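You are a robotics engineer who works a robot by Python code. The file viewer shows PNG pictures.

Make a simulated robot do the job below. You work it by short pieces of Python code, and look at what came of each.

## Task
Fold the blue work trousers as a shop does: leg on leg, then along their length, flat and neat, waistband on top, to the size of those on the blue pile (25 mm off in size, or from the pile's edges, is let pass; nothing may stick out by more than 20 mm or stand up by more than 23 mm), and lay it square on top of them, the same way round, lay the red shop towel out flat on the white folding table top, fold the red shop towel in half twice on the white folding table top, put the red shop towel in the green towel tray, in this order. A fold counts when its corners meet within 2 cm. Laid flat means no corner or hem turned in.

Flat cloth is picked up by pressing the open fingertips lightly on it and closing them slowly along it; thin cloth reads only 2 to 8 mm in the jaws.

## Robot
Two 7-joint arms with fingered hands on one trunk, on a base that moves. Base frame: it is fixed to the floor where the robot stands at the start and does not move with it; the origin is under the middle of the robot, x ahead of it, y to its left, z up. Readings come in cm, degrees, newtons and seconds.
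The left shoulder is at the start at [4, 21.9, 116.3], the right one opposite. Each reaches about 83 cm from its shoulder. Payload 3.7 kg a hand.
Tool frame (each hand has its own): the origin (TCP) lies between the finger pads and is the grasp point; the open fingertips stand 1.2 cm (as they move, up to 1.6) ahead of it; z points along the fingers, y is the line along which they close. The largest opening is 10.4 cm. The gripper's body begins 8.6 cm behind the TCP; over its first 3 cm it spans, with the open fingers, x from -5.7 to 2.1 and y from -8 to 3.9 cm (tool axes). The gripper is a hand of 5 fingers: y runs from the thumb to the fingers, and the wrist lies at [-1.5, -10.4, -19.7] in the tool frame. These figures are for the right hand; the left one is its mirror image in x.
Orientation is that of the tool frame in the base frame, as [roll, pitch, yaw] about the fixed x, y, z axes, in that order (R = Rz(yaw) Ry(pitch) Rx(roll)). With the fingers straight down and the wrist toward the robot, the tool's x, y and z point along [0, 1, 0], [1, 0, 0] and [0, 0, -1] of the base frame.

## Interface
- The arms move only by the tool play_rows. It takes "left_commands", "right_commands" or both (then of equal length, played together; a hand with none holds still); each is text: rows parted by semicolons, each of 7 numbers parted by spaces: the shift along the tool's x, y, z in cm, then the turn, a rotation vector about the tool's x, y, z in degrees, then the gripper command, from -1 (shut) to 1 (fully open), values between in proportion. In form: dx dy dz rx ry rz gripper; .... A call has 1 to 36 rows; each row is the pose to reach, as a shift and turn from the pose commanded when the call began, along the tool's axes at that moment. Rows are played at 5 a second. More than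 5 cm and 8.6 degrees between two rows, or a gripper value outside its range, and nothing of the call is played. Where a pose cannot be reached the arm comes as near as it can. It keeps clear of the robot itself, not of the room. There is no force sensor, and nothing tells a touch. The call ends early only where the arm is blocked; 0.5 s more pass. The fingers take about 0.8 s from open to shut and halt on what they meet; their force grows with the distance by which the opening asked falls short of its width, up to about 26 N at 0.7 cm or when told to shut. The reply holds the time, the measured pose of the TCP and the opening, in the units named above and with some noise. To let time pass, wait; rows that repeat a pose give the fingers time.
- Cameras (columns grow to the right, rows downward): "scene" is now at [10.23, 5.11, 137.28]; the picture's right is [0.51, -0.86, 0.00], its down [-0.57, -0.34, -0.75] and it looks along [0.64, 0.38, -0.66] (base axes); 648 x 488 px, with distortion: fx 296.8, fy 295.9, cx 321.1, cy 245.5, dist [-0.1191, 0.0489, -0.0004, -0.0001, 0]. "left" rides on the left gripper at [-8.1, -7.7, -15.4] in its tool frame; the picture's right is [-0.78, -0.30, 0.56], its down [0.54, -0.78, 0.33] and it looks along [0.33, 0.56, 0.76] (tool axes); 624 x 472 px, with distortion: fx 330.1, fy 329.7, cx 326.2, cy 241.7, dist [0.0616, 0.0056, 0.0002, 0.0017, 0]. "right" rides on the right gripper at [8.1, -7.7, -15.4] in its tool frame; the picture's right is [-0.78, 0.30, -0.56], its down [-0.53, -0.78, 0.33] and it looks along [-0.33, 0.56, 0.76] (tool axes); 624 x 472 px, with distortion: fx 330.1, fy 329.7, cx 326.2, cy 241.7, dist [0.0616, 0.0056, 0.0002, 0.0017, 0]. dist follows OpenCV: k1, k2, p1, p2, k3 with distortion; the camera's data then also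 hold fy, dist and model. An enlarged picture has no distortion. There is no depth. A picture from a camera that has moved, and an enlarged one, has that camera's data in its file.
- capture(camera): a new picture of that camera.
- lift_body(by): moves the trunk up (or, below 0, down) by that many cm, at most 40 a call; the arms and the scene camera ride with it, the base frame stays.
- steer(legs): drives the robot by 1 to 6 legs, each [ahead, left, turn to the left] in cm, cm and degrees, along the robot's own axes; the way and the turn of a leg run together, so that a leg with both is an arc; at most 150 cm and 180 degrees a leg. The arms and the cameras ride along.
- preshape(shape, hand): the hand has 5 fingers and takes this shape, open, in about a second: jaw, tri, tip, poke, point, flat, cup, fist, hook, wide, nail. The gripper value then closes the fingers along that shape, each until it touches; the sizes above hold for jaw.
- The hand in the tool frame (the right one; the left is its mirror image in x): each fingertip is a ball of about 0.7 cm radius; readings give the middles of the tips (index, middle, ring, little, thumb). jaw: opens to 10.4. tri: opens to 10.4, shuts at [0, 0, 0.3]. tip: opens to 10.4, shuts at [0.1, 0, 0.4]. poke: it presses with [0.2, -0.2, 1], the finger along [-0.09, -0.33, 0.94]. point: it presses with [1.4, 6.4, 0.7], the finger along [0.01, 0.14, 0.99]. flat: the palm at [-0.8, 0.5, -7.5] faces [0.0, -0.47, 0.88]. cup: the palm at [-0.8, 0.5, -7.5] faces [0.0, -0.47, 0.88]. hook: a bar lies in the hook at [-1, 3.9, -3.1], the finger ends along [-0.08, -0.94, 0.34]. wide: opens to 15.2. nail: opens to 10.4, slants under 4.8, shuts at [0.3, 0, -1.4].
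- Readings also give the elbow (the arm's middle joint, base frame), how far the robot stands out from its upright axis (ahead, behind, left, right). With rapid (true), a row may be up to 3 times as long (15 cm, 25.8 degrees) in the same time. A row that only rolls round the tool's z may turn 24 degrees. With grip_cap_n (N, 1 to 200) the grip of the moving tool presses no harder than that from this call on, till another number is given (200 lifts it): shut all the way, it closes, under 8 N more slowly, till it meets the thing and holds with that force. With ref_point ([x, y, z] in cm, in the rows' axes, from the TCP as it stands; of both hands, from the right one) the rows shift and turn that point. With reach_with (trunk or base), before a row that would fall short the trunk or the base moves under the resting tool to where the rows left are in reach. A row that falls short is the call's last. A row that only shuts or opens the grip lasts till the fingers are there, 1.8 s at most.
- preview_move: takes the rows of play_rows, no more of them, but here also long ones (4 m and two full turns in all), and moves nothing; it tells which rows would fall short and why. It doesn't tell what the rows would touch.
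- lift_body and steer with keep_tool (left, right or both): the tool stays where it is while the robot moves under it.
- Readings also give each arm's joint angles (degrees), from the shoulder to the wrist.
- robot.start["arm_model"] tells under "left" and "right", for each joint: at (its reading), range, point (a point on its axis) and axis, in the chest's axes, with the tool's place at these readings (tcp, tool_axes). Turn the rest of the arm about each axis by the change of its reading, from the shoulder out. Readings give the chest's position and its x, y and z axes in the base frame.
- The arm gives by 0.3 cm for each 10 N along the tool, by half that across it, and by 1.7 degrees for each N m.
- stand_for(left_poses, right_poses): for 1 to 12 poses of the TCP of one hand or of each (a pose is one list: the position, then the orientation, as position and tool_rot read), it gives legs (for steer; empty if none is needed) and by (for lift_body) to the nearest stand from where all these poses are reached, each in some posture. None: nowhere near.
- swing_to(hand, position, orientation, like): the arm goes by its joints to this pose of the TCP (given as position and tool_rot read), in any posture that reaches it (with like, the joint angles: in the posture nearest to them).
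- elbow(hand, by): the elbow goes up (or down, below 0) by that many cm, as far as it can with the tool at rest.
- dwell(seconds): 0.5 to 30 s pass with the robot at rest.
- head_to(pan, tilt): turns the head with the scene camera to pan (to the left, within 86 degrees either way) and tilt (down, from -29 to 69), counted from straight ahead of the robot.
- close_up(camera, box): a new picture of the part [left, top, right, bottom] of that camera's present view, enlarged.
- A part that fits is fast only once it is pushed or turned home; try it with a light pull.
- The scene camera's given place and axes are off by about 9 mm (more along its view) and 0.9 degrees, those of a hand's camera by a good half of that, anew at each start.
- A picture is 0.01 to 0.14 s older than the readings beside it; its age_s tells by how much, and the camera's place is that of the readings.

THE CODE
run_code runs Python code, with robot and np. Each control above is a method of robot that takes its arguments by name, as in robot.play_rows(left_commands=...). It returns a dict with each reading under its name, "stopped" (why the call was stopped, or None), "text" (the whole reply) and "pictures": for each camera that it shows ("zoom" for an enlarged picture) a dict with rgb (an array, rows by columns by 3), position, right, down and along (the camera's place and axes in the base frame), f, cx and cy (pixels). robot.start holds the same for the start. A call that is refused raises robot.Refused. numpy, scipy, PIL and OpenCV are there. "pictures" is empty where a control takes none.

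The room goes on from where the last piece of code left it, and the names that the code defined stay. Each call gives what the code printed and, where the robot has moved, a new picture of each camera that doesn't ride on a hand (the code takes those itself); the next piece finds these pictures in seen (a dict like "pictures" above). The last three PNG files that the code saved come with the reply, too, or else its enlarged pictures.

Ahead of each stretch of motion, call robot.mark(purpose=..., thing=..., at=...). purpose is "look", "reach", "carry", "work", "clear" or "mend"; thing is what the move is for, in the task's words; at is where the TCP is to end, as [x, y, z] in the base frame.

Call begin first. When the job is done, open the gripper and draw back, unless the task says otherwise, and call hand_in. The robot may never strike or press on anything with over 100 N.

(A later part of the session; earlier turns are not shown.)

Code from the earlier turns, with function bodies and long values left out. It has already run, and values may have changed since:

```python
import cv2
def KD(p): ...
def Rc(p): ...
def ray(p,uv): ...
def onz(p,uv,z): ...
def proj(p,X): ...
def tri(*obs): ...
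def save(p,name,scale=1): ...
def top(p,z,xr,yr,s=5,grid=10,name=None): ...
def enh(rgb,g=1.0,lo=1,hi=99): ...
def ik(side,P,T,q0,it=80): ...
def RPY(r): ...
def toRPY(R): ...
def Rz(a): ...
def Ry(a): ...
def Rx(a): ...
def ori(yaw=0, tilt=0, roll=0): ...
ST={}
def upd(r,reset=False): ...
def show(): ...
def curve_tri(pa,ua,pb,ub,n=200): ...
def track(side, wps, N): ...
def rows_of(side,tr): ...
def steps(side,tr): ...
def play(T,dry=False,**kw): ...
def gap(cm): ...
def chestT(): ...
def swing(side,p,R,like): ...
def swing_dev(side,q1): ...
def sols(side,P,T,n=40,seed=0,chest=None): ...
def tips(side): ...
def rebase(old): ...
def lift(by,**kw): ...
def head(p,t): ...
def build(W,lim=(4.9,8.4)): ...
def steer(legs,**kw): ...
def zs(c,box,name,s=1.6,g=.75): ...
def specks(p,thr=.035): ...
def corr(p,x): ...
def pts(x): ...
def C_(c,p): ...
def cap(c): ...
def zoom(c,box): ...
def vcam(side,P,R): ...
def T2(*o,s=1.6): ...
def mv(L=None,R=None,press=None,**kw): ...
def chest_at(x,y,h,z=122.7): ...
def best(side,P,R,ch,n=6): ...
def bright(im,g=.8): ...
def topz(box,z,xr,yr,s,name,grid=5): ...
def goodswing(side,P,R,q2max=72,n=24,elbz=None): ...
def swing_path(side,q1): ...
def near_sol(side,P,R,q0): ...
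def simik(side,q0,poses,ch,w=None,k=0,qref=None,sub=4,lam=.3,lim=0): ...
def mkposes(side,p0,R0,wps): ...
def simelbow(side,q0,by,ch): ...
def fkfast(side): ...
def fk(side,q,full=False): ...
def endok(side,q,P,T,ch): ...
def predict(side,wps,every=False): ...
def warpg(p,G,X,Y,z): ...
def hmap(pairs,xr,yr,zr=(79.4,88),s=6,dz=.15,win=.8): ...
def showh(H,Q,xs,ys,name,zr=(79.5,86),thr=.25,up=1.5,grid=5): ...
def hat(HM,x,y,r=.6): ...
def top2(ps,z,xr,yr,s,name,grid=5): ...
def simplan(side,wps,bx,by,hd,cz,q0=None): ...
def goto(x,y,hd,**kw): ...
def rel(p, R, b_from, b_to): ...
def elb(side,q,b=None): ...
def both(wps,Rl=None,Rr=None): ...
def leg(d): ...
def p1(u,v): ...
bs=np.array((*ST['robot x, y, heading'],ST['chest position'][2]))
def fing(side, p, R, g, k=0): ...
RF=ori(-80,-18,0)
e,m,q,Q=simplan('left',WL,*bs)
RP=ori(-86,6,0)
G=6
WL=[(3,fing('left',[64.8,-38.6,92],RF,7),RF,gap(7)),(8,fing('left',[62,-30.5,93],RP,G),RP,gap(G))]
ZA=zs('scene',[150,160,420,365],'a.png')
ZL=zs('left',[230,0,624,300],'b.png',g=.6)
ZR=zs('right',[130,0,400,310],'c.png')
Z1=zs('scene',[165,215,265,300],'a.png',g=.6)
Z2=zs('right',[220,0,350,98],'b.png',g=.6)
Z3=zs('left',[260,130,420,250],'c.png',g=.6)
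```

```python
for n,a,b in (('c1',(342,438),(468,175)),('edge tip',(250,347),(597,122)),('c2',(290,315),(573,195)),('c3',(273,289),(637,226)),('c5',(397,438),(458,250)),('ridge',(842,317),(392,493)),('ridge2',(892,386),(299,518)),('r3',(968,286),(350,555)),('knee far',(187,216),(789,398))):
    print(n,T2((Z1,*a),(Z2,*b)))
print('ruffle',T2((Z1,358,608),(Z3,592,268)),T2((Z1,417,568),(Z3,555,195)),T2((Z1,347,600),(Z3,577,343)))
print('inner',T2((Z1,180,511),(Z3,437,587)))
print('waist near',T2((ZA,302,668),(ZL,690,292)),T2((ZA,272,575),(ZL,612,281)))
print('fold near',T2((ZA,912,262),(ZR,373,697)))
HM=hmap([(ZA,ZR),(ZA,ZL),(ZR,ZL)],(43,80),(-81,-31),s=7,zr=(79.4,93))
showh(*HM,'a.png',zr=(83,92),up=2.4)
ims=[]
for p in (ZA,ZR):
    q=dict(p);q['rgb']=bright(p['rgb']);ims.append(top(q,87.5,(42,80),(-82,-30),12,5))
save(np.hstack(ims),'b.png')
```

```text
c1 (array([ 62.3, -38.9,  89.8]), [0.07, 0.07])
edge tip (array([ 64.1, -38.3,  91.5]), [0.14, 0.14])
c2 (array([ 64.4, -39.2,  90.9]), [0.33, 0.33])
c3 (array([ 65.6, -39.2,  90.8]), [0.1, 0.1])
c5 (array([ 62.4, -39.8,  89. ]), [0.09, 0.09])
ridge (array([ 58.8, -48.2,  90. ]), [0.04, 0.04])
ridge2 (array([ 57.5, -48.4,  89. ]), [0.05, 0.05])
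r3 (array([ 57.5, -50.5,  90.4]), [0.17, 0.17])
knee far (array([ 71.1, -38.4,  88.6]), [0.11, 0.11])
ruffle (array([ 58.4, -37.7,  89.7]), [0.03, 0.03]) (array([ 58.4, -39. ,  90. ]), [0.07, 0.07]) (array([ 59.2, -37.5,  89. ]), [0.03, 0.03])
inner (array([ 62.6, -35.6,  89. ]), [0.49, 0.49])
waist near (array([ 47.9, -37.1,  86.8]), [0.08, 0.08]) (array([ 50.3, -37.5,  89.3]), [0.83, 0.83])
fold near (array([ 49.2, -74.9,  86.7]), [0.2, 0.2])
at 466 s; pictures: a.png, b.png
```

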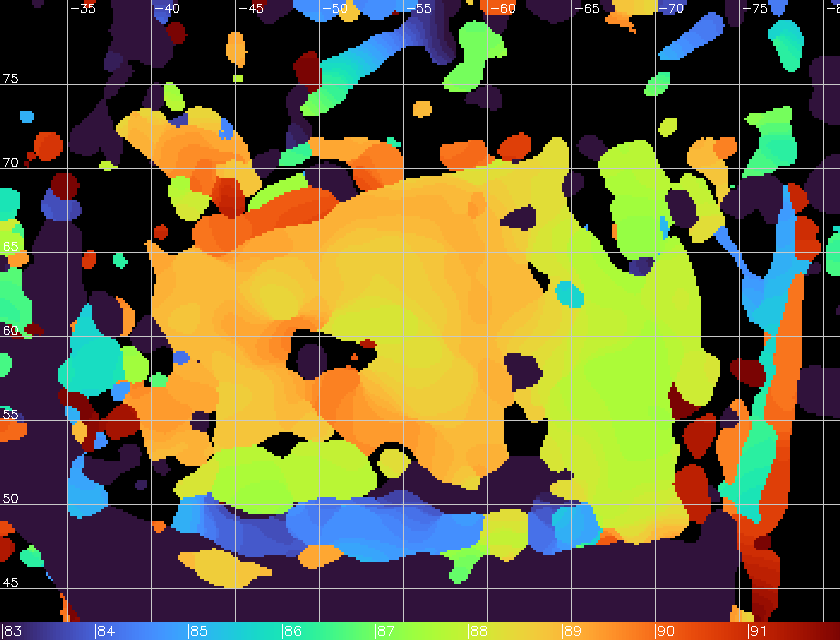

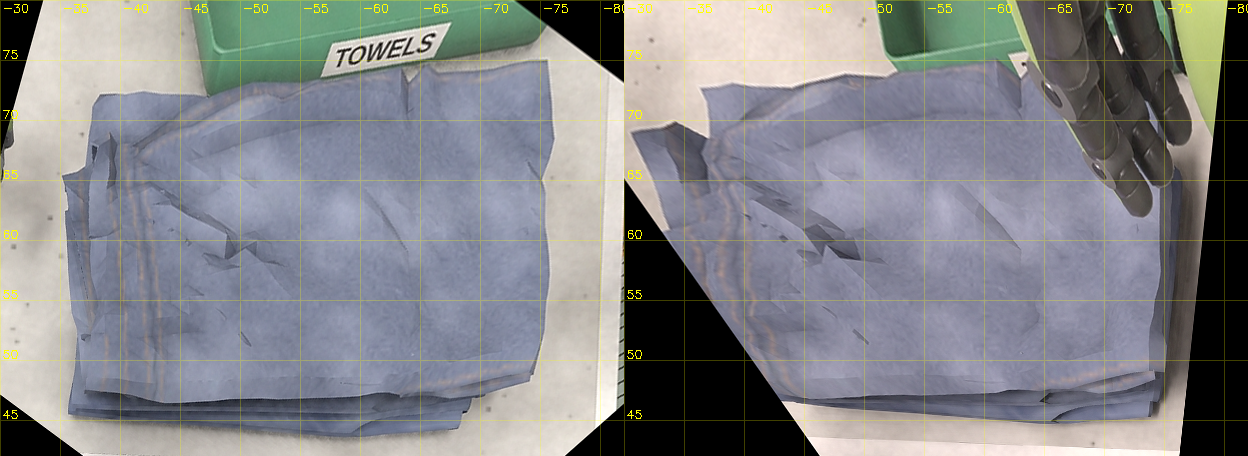

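```python
RF=ori(-78,-16,0);G=7
F=lambda p:fing('left',p,RF,G)
WL=[(5,F([64.3,-39.5,94.5]),RF,gap(G)),(8,F([64.9,-39.2,90.3]),RF,gap(G)),(10,F([65.5,-38.9,88.5]),RF,gap(G)),(15,F([68.0,-37.4,88.3]),RF,gap(G)),(16,F([68.0,-37.4,88.3]),RF,gap(G))]
e,m,q,Q=simplan('left',WL,*bs);print(e,m,q)
robot.mark(purpose='work',thing='blue work trousers',at=[float(v) for v in WL[3][1]])
mv(L=WL,press=True);show();print(tips('left').round(1))
zs('scene',[150,190,290,300],'a.png',g=.6);zs('left',[230,170,560,420],'b.png',g=.6);zs('right',[220,0,350,98],'c.png',g=.6);
```

```text
0.0 [ 82.  58.  66.  17.  59.  35. 148.] [ 81.  63. -80. 111.  87. -72.  -1.]
left [66.63, -33.71, 89.87] [-164.3, 0.1, 12.0] gap 7.07 q [82.7, 62.5, -81.9, 111.3, 87.5, -71.4, -0.1] elb [59.19, -0.17, 110.25] cmd [ 66.93 -33.58  89.82]
right [50.15, -79.81, 100.17] [175.0, 2.6, 144.8] gap 4.6 q [85.5, 54.0, -70.0, 79.9, 118.7, -80.9, -58.4] elb [15.56, -85.79, 111.28] cmd [ 50.09 -79.8  100.21]
t 469.4 base [17.2, -33.51, -29.3] chest [17.27, -33.4, 112.28] stopped None
[[ 66.9 -37.8  88.3]
 [ 68.5 -37.3  88.3]
 [ 70.1 -37.1  88.7]
 [ 71.7 -37.   89.9]
 [ 65.8 -29.5  90.7]]
at 471 s; pictures: scene, a.png, b.png, c.png
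```

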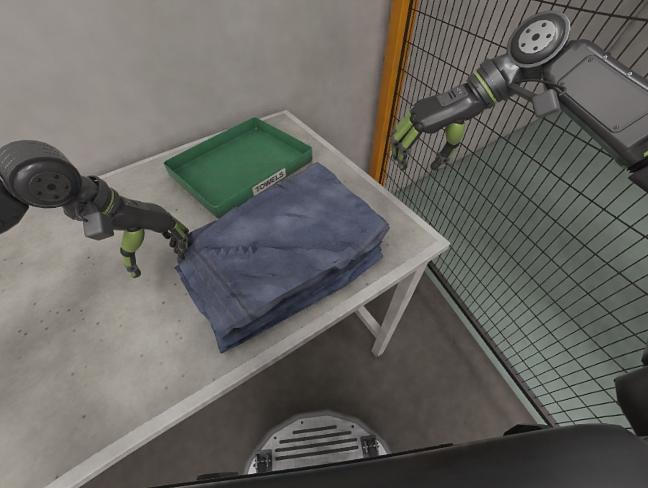

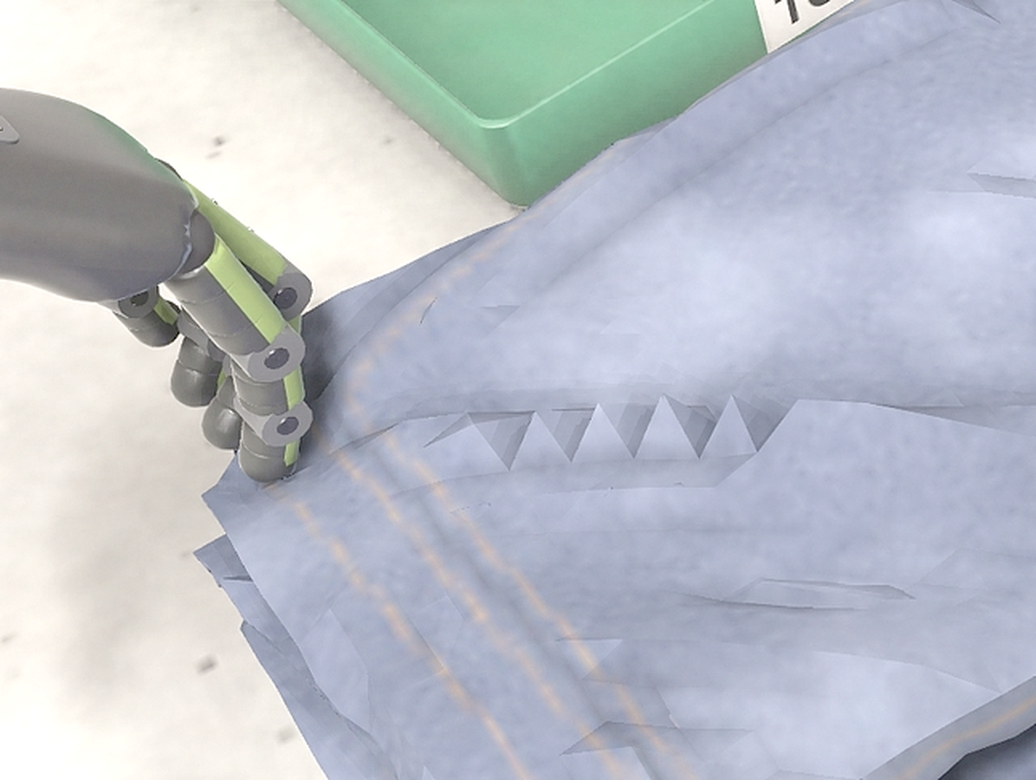

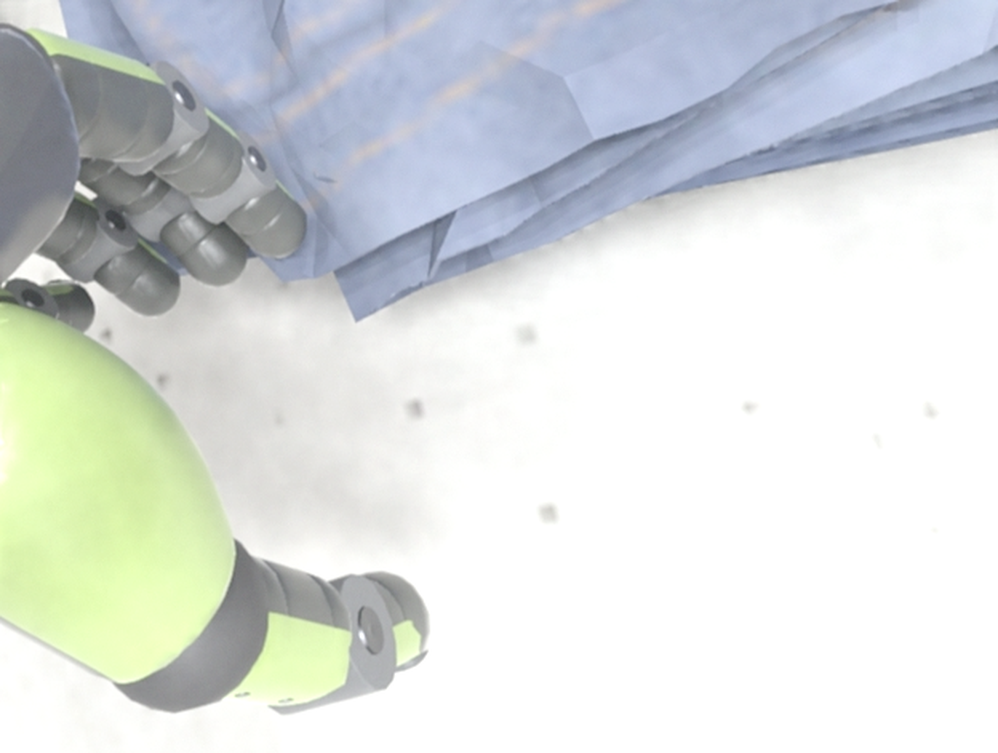

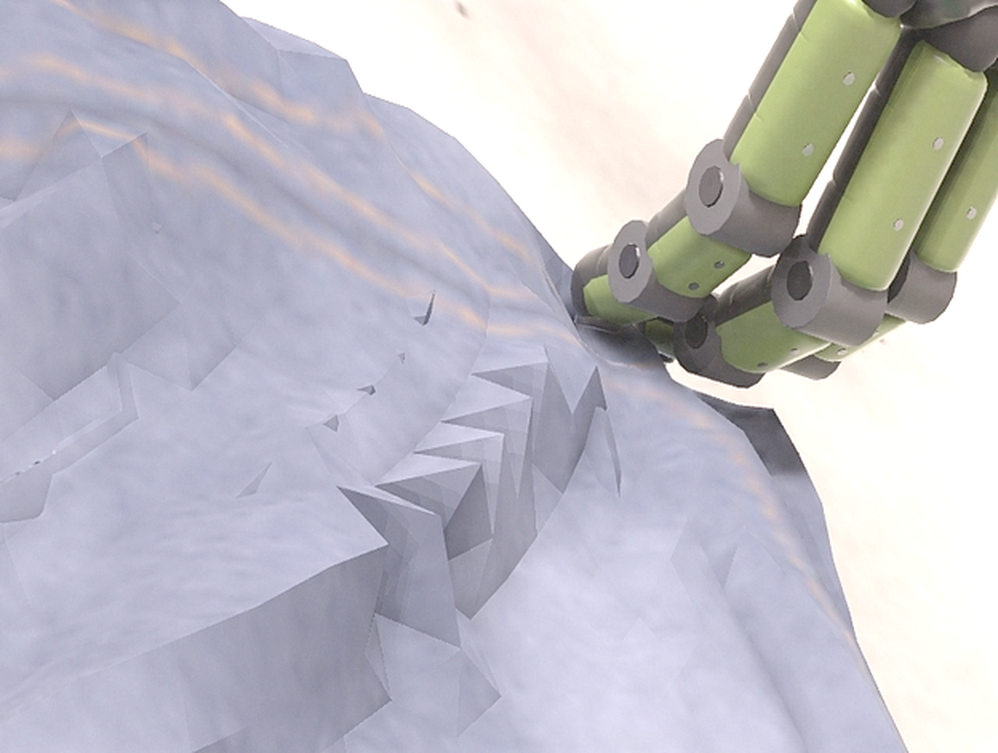

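```python
robot.mark(purpose='clear',thing='blue work trousers',at=[72,-28,99])
WL=[(3,F([68,-37.4,93]),RF,gap(7)),(8,[72,-27,99],ori(-72,-4,6),gap(6))]
print(simplan('left',WL,*bs)[:3])
mv(L=WL);show()
ZA=zs('scene',[150,160,420,365],'a.png');ZL=zs('left',[300,0,624,300],'b.png',g=.6);ZR=zs('right',[130,0,400,310],'c.png');
```

```text
(0.0, array([ 82.,  69.,  66.,  33.,  69.,  38., 161.]), array([ 88.,  78., -75., 111.,  95., -69., -11.]))
left [71.95, -27.01, 99.1] [-176.0, -5.8, 17.8] gap 6.05 q [87.4, 77.3, -73.3, 111.3, 94.3, -69.8, -10.2] elb [54.12, 6.07, 112.59] cmd [ 72. -27.  99.]
right [50.24, -79.77, 100.1] [175.0, 2.6, 144.8] gap 4.6 q [85.2, 54.1, -70.1, 79.9, 118.7, -80.6, -58.6] elb [15.95, -85.59, 111.82] cmd [ 50.15 -79.81 100.17]
t 473.3 base [17.2, -33.51, -29.3] chest [17.45, -33.39, 112.5] stopped None
at 473 s; pictures: scene, a.png, b.png, c.png
```

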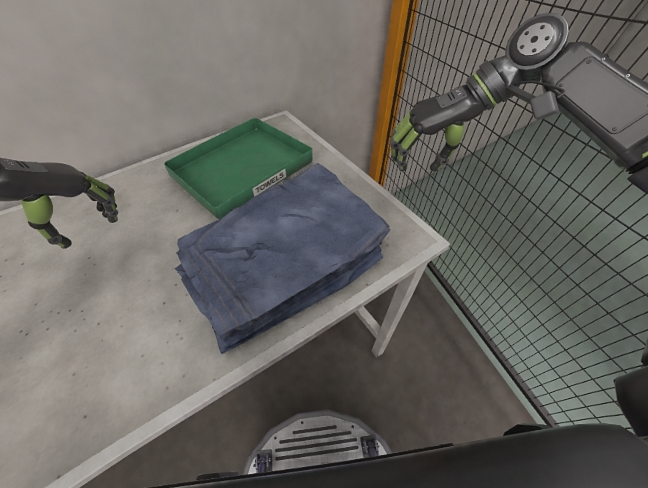

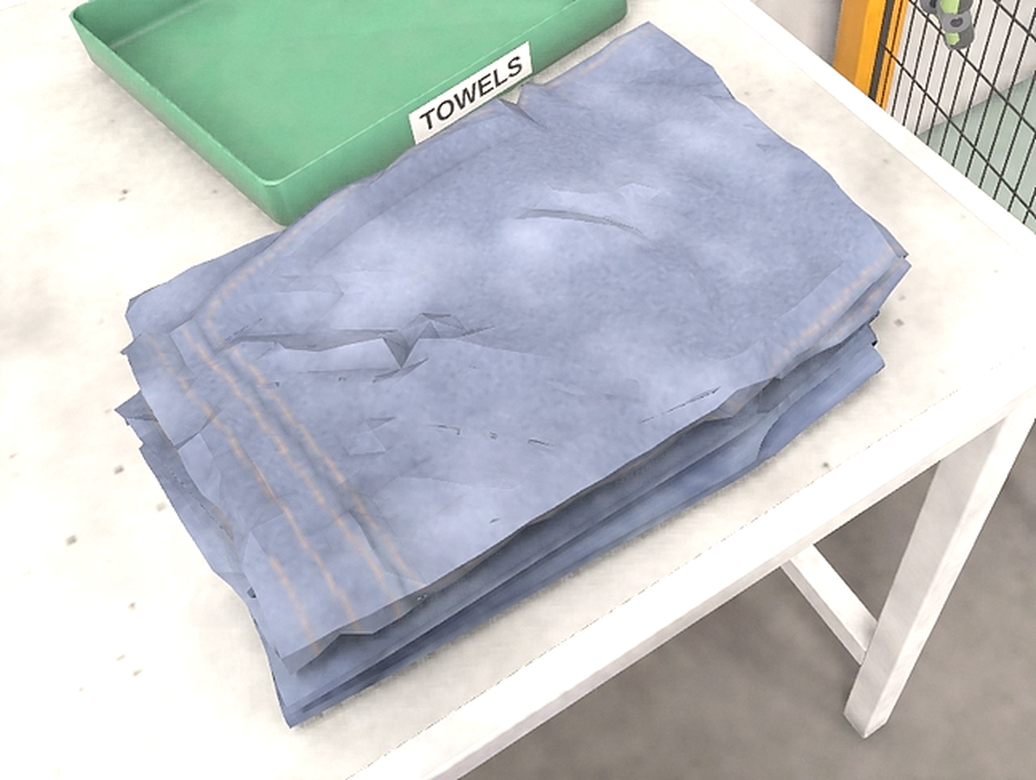

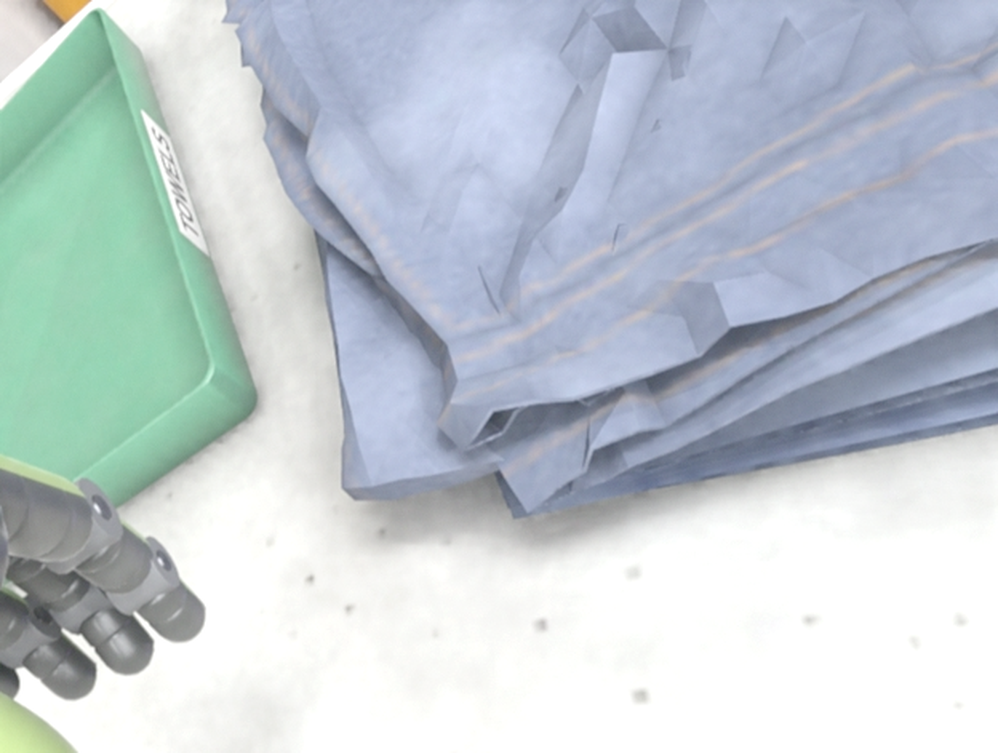

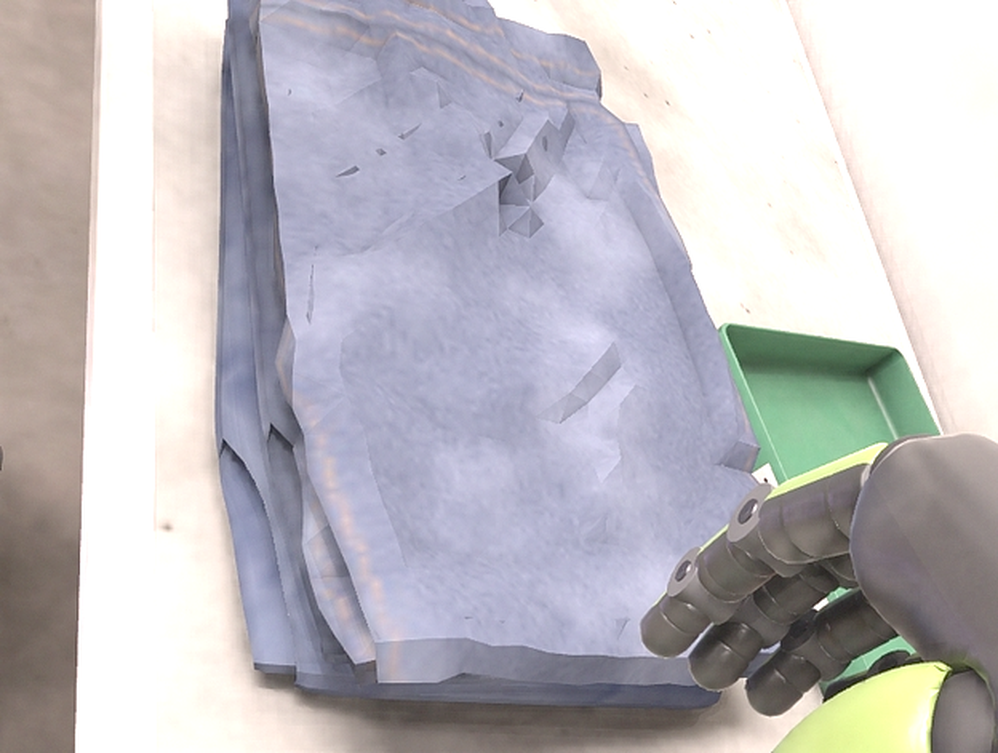

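```python
Z1=zs('scene',[165,215,265,300],'a.png',g=.6);Z2=zs('right',[220,0,350,98],'b.png',g=.6)
HM=hmap([(ZA,ZR),(ZA,ZL),(ZR,ZL)],(43,80),(-81,-31),s=7,zr=(83,93))
showh(*HM,'c.png',zr=(85,92),up=2.4)
```

```text
at 473 s; pictures: a.png, b.png, c.png
```

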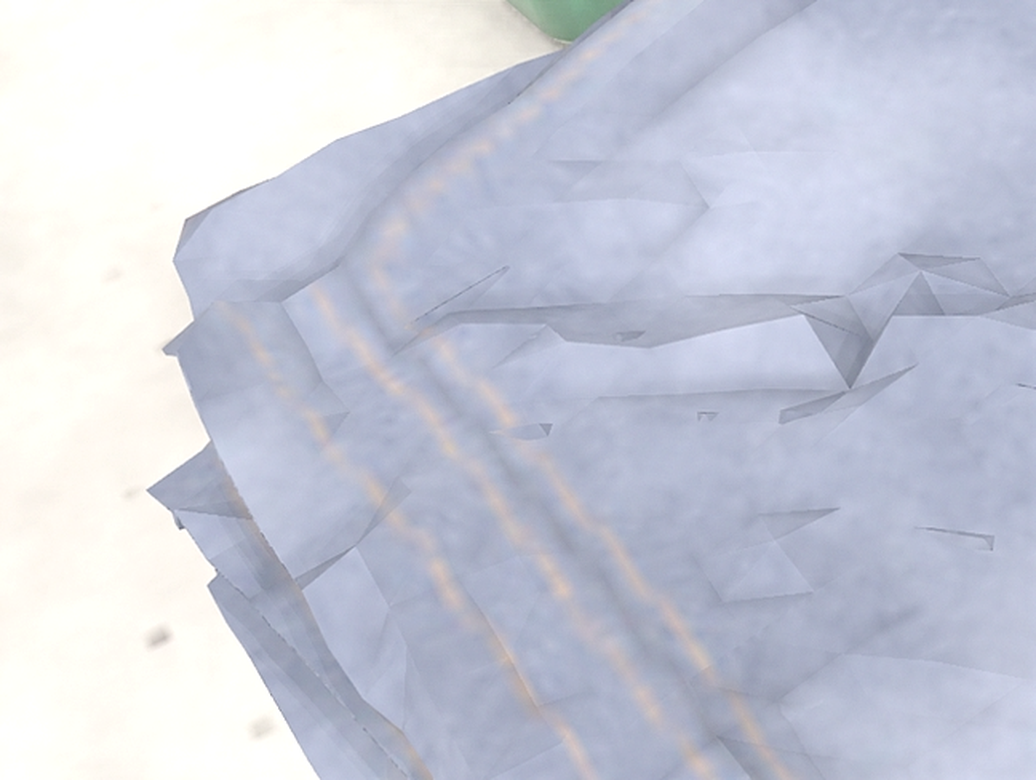

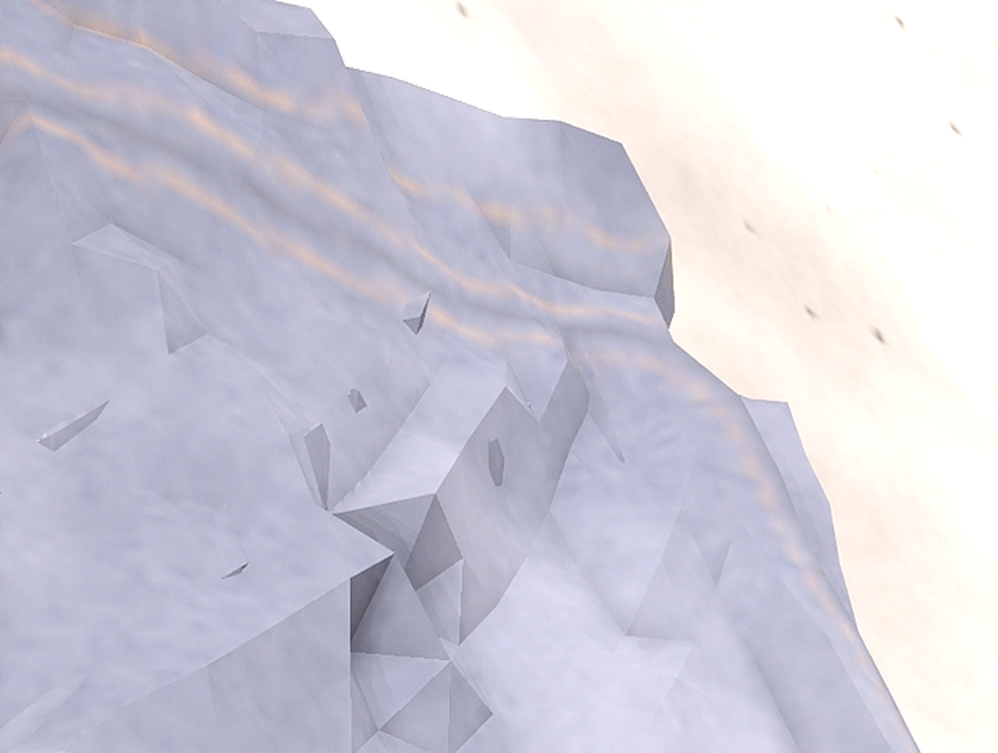

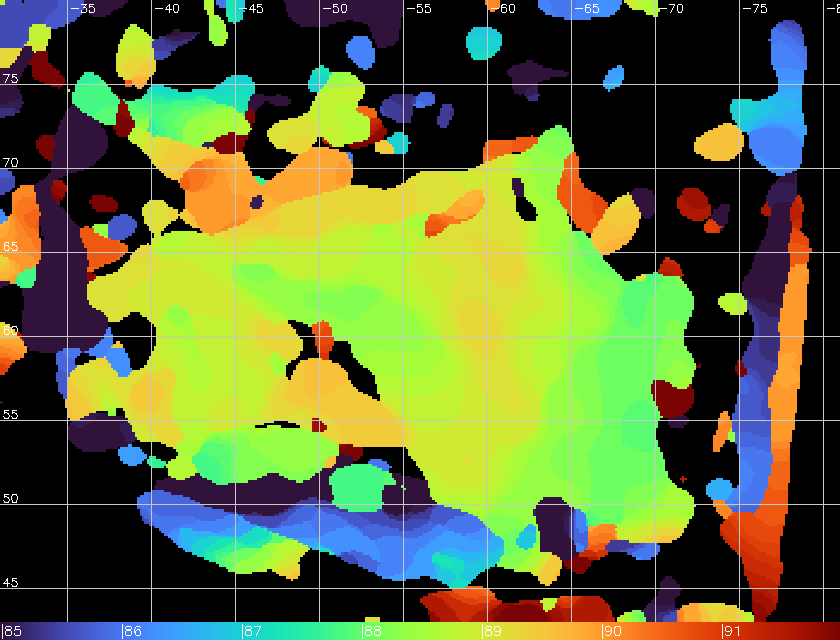

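```python
for n,a,b in (('tip',(177,353),(622,144)),('c3',(215,301),(668,237)),('c4',(283,302),(654,296)),('ridge',(803,315),(436,494)),('r3',(920,273),(394,553)),('r4',(892,316),(351,580)),('r5',(900,253),(460,562)),('ruffle',(357,547),(331,38))):
    print(n,T2((Z1,*a),(Z2,*b)))
print('tip L',T2((Z1,177,353),(ZL,492,412)),T2((Z1,163,349),(ZL,468,448)),'inner',T2((Z1,146,489),(ZL,528,513)),'knee',T2((Z1,187,219),(ZL,343,487)))
print('fold near',T2((ZA,905,256),(ZR,378,682)),T2((ZA,910,266),(ZR,358,683)))
ims=[]
pile=np.array([[48.1,-35.6],[67.2,-36.6],[68,-40.2],[73.2,-40.1],[73.9,-73.9],[50.3,-73.5],[47.6,-62]])
for p in (ZA,ZR):
    q=dict(p);q['rgb']=bright(p['rgb']);im=top(q,87.5,(42,80),(-82,-30),12,5)
    cv2.polylines(im,[np.c_[(-30-pile[:,1])*12,(80-pile[:,0])*12].astype('i4')],True,(255,0,0),1);ims.append(im)
save(np.hstack(ims),'b.png')
```

```text
tip (array([ 65.5, -37.1,  90.8]), [0.12, 0.12])
c3 (array([ 66.8, -38.1,  90.2]), [0.07, 0.07])
c4 (array([ 66.5, -39.2,  89.7]), [0.1, 0.1])
ridge (array([ 59.7, -47.7,  89.8]), [0.1, 0.1])
r3 (array([ 58.4, -49.9,  90.4]), [0.18, 0.18])
r4 (array([ 58.6, -49.2,  89.1]), [0.29, 0.29])
r5 (array([ 59.3, -49.9,  90.5]), [0.04, 0.04])
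ruffle (array([ 59.3, -38.2,  90.4]), [0.08, 0.08])
tip L (array([ 65.9, -37. ,  90.1]), [0.03, 0.03]) (array([ 67.2, -36.7,  89.1]), [0.06, 0.06]) inner (array([ 66.4, -35. ,  86.4]), [0.01, 0.01]) knee (array([ 72.6, -38.3,  87. ]), [0.03, 0.03])
fold near (array([ 49.3, -74.4,  87.3]), [0.07, 0.07]) (array([ 48.8, -74.3,  87. ]), [0.05, 0.05])
at 473 s; pictures: b.png
```

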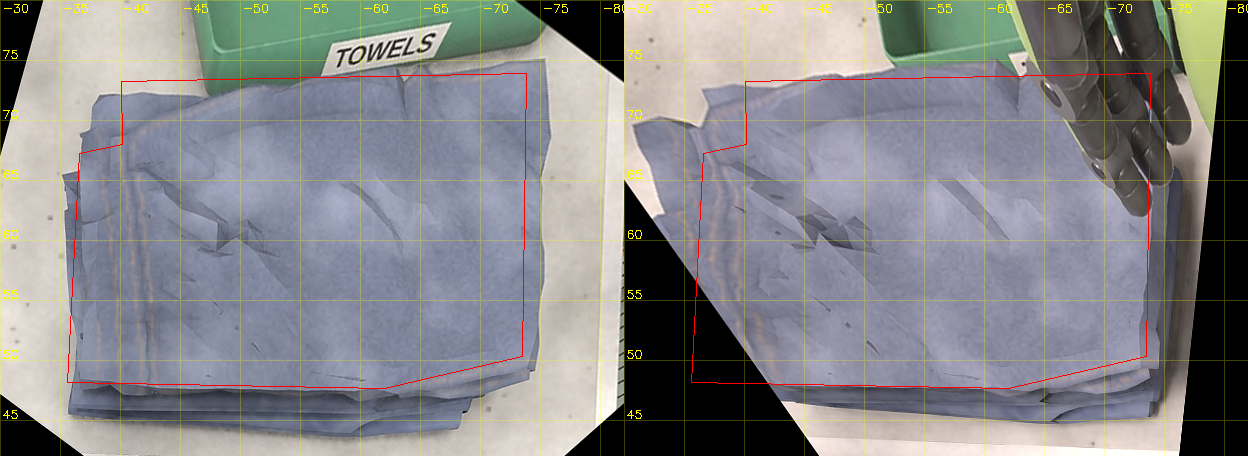

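```python
robot.mark(purpose='reach',thing='red shop towel',at=[70,78,95])
goto(22,60,10);show()
PS=cap('scene');save(PS,'a.png',1.6);save(cap('left'),'b.png',1.6);save(cap('right'),'c.png',1.6)
```

```text
left [60.26, 102.83, 99.0] [-176.0, -5.8, 57.6] gap 6.05 q [87.3, 77.3, -73.4, 111.3, 94.2, -69.7, -10.1] elb [25.25, 116.92, 113.0] cmd [ 60.29 102.87  98.9 ]
right [77.31, 48.37, 100.09] [175.0, 2.7, -175.5] gap 4.6 q [85.2, 54.1, -70.1, 80.0, 118.7, -80.6, -58.5] elb [54.12, 21.61, 111.45] cmd [ 77.27  48.28 100.16]
t 478.9 base [22.26, 62.96, 10.7] chest [22.38, 63.0, 112.61] stopped None
at 479 s; pictures: scene, a.png, b.png, c.png
```

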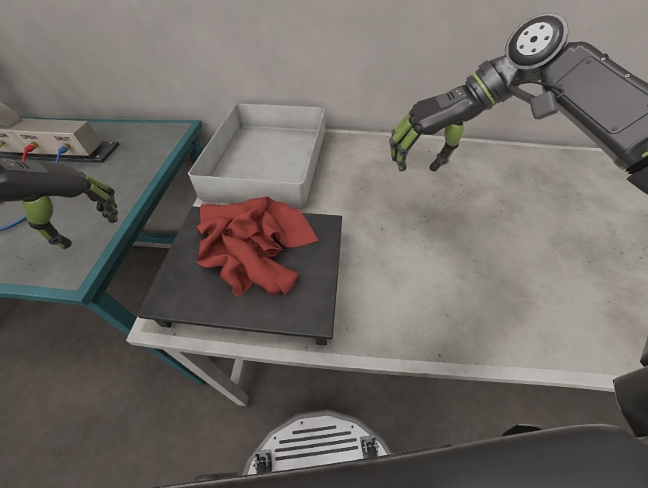

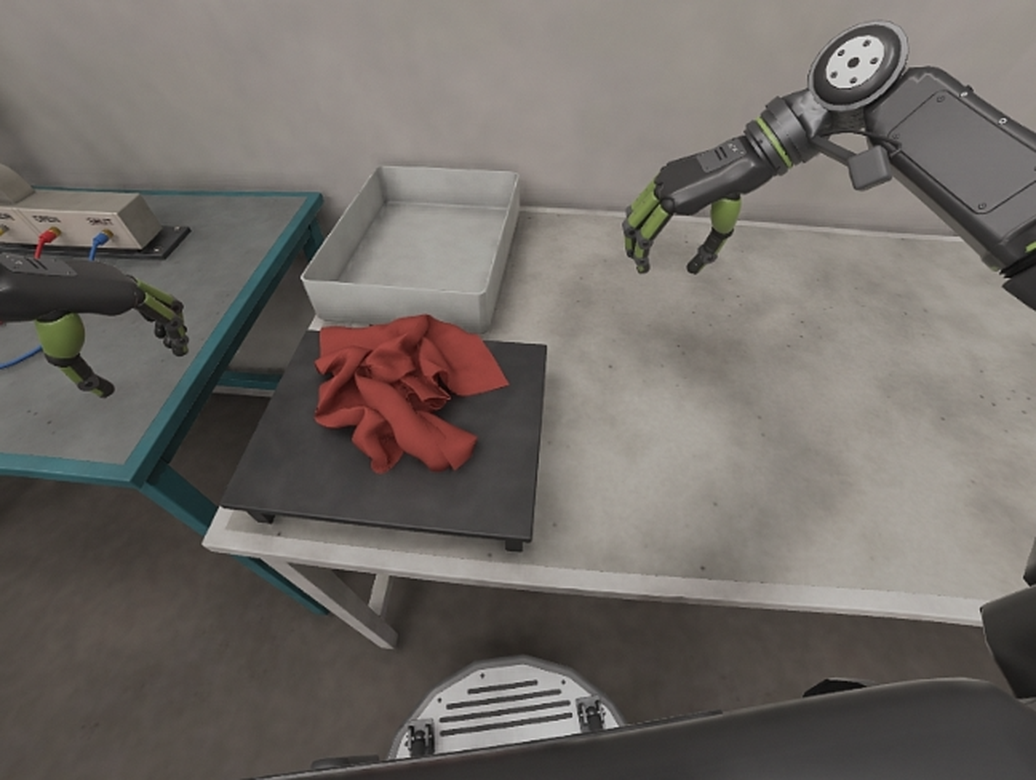

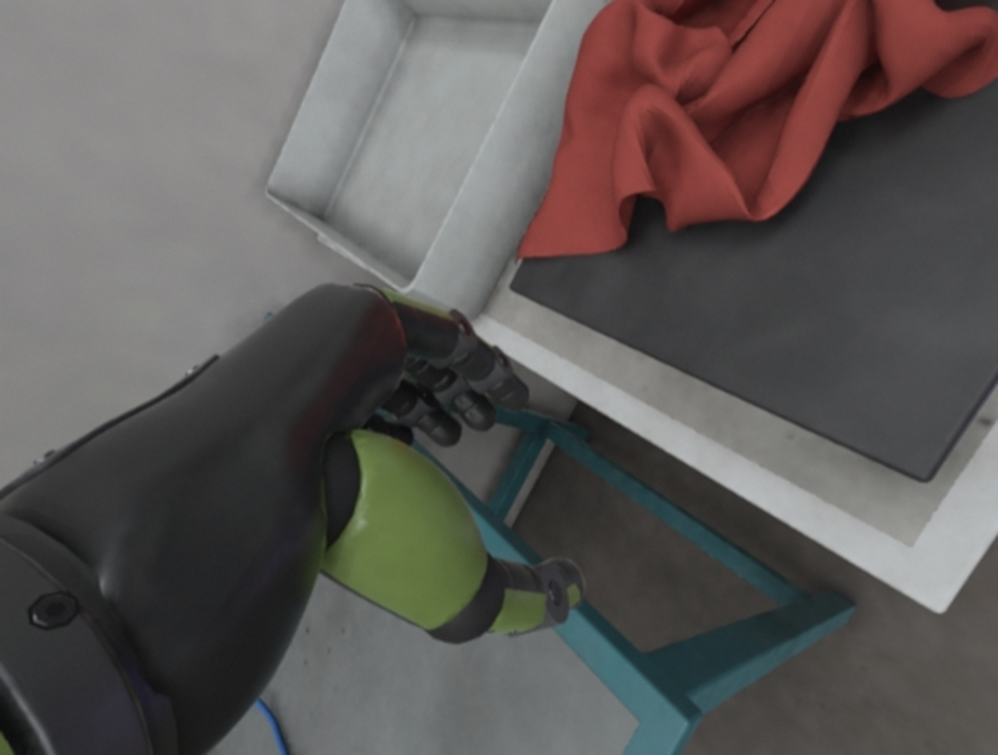

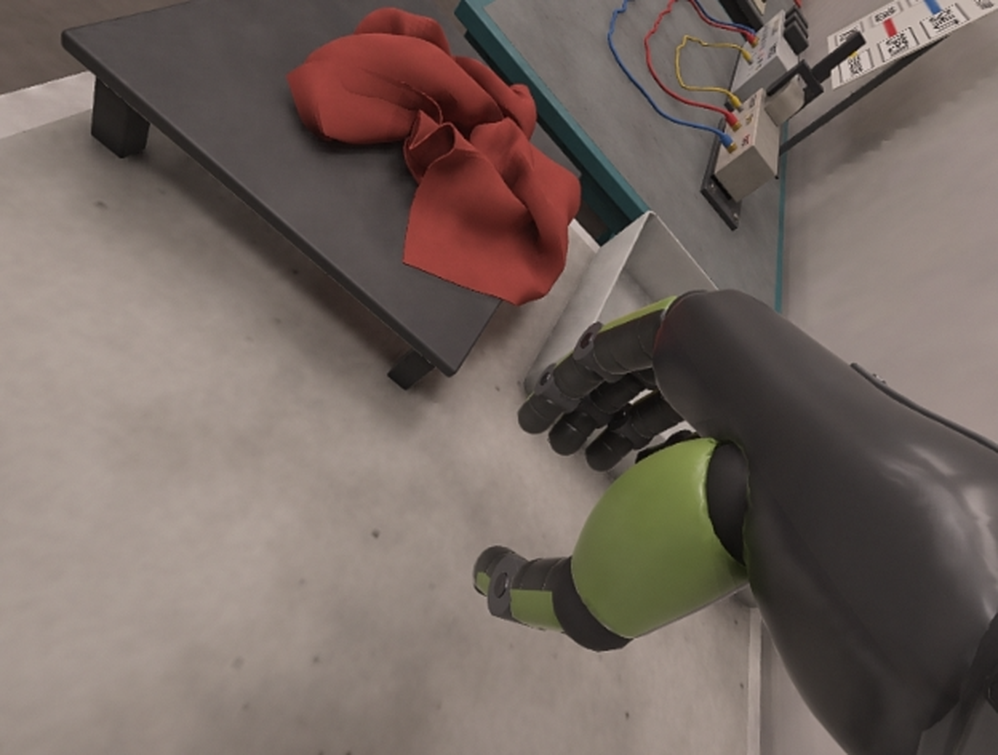

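```python
def zr(c,box,name,s=1.6,g=.8):
    z=zoom(c,box);a=z['rgb'].astype('f4');m=a[...,0]>a[...,1]*1.5
    hi=np.percentile(a[m][:,0],99.5)*1.05 if m.mean()>.02 else 255
    save((np.clip(a/hi,0,1)**g*255).astype('u1'),name,s);return z
TA=zr('scene',[185,185,335,300],'a.png');TL=zr('left',[310,0,624,236],'b.png');TR=zr('right',[150,0,410,196],'c.png')
```

```text
at 479 s; pictures: a.png, b.png, c.png
```

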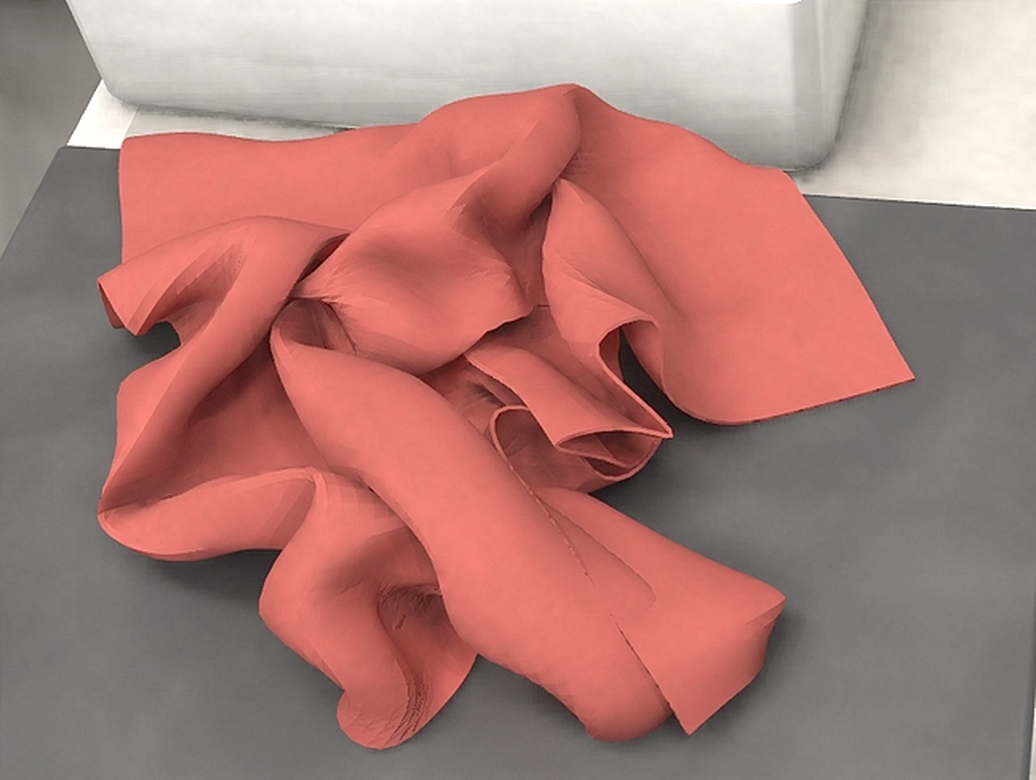

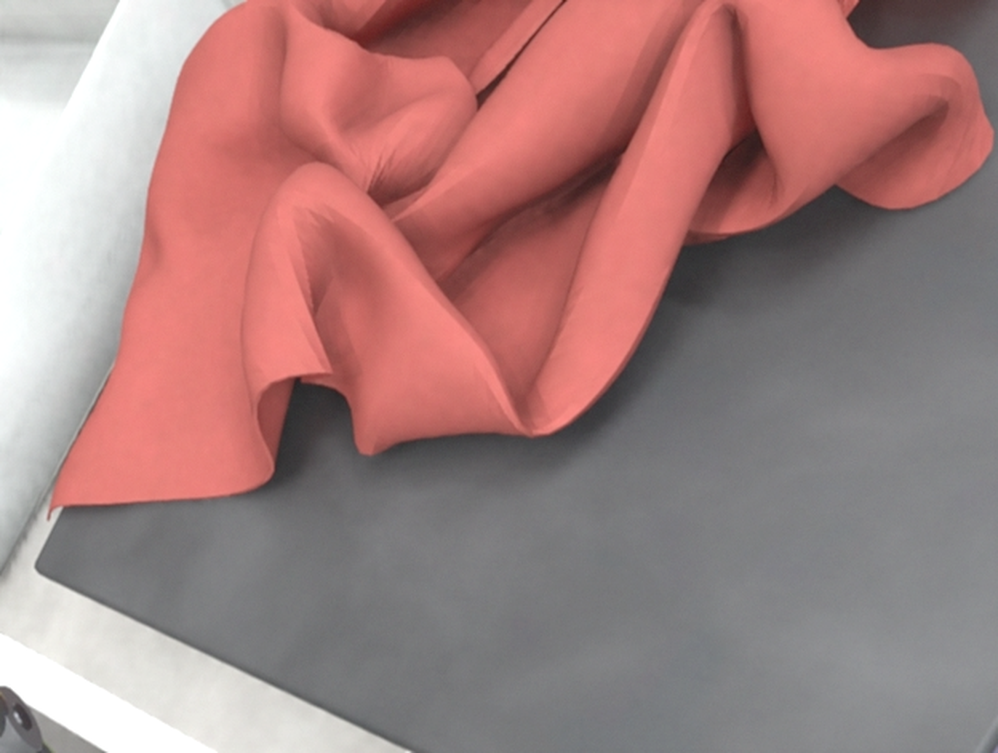

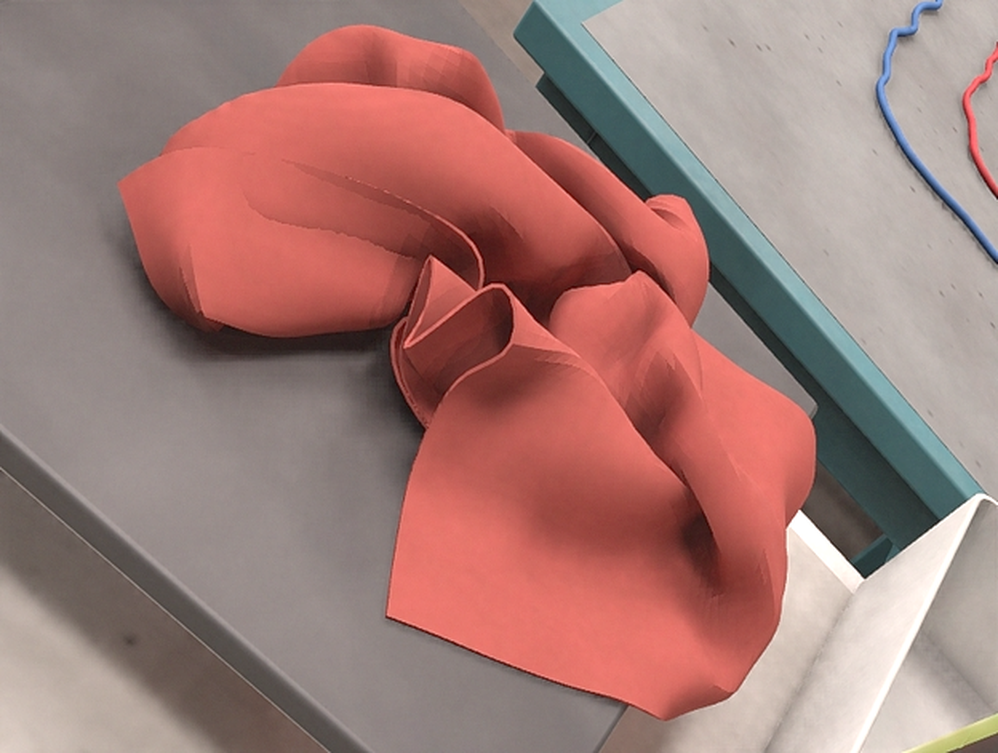

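```python
print('R',T2((TA,915,378),(TR,387,616)))
print('FL',T2((TA,122,141),(TL,55,507)),T2((TA,122,141),(TL,48,520)))
print('N',T2((TA,690,735),(TR,118,187)))
print('bend',T2((TA,785,172),(TR,668,719)))
print('stand FL corner',T2((TA,62,147),(TL,37,570)))
print('pleat',T2((TA,672,436),(TR,408,346)),T2((TA,555,445),(TR,432,258)))
print('left pleats',T2((TA,100,280),(TL,330,373)),T2((TA,100,515),(TL,538,434)))
top(TA,86.2,(50,88),(58,98),22,5,'a.png')
zr('left',[312,120,392,180],'b.png');zr('right',[290,110,390,200],'c.png');
```

```text
R (array([69.2, 66.1, 87. ]), [0.19, 0.19])
FL (array([77.8, 93.1, 86.9]), [0.03, 0.03]) (array([78.4, 93.5, 86.3]), [0.0, 0.0])
N (array([56.4, 71. , 87.9]), [0.2, 0.2])
bend (array([78.1, 71.1, 86.9]), [0.45, 0.45])
stand FL corner (array([77.8, 95.3, 86.4]), [0.07, 0.07])
pleat (array([64.7, 72.5, 89.7]), [0.25, 0.25]) (array([63.5, 75.4, 90.6]), [0.21, 0.21])
left pleats (array([66.5, 88.5, 91.8]), [0.67, 0.67]) (array([61.6, 87.9, 88.5]), [0.05, 0.05])
at 479 s; pictures: a.png, b.png, c.png
```

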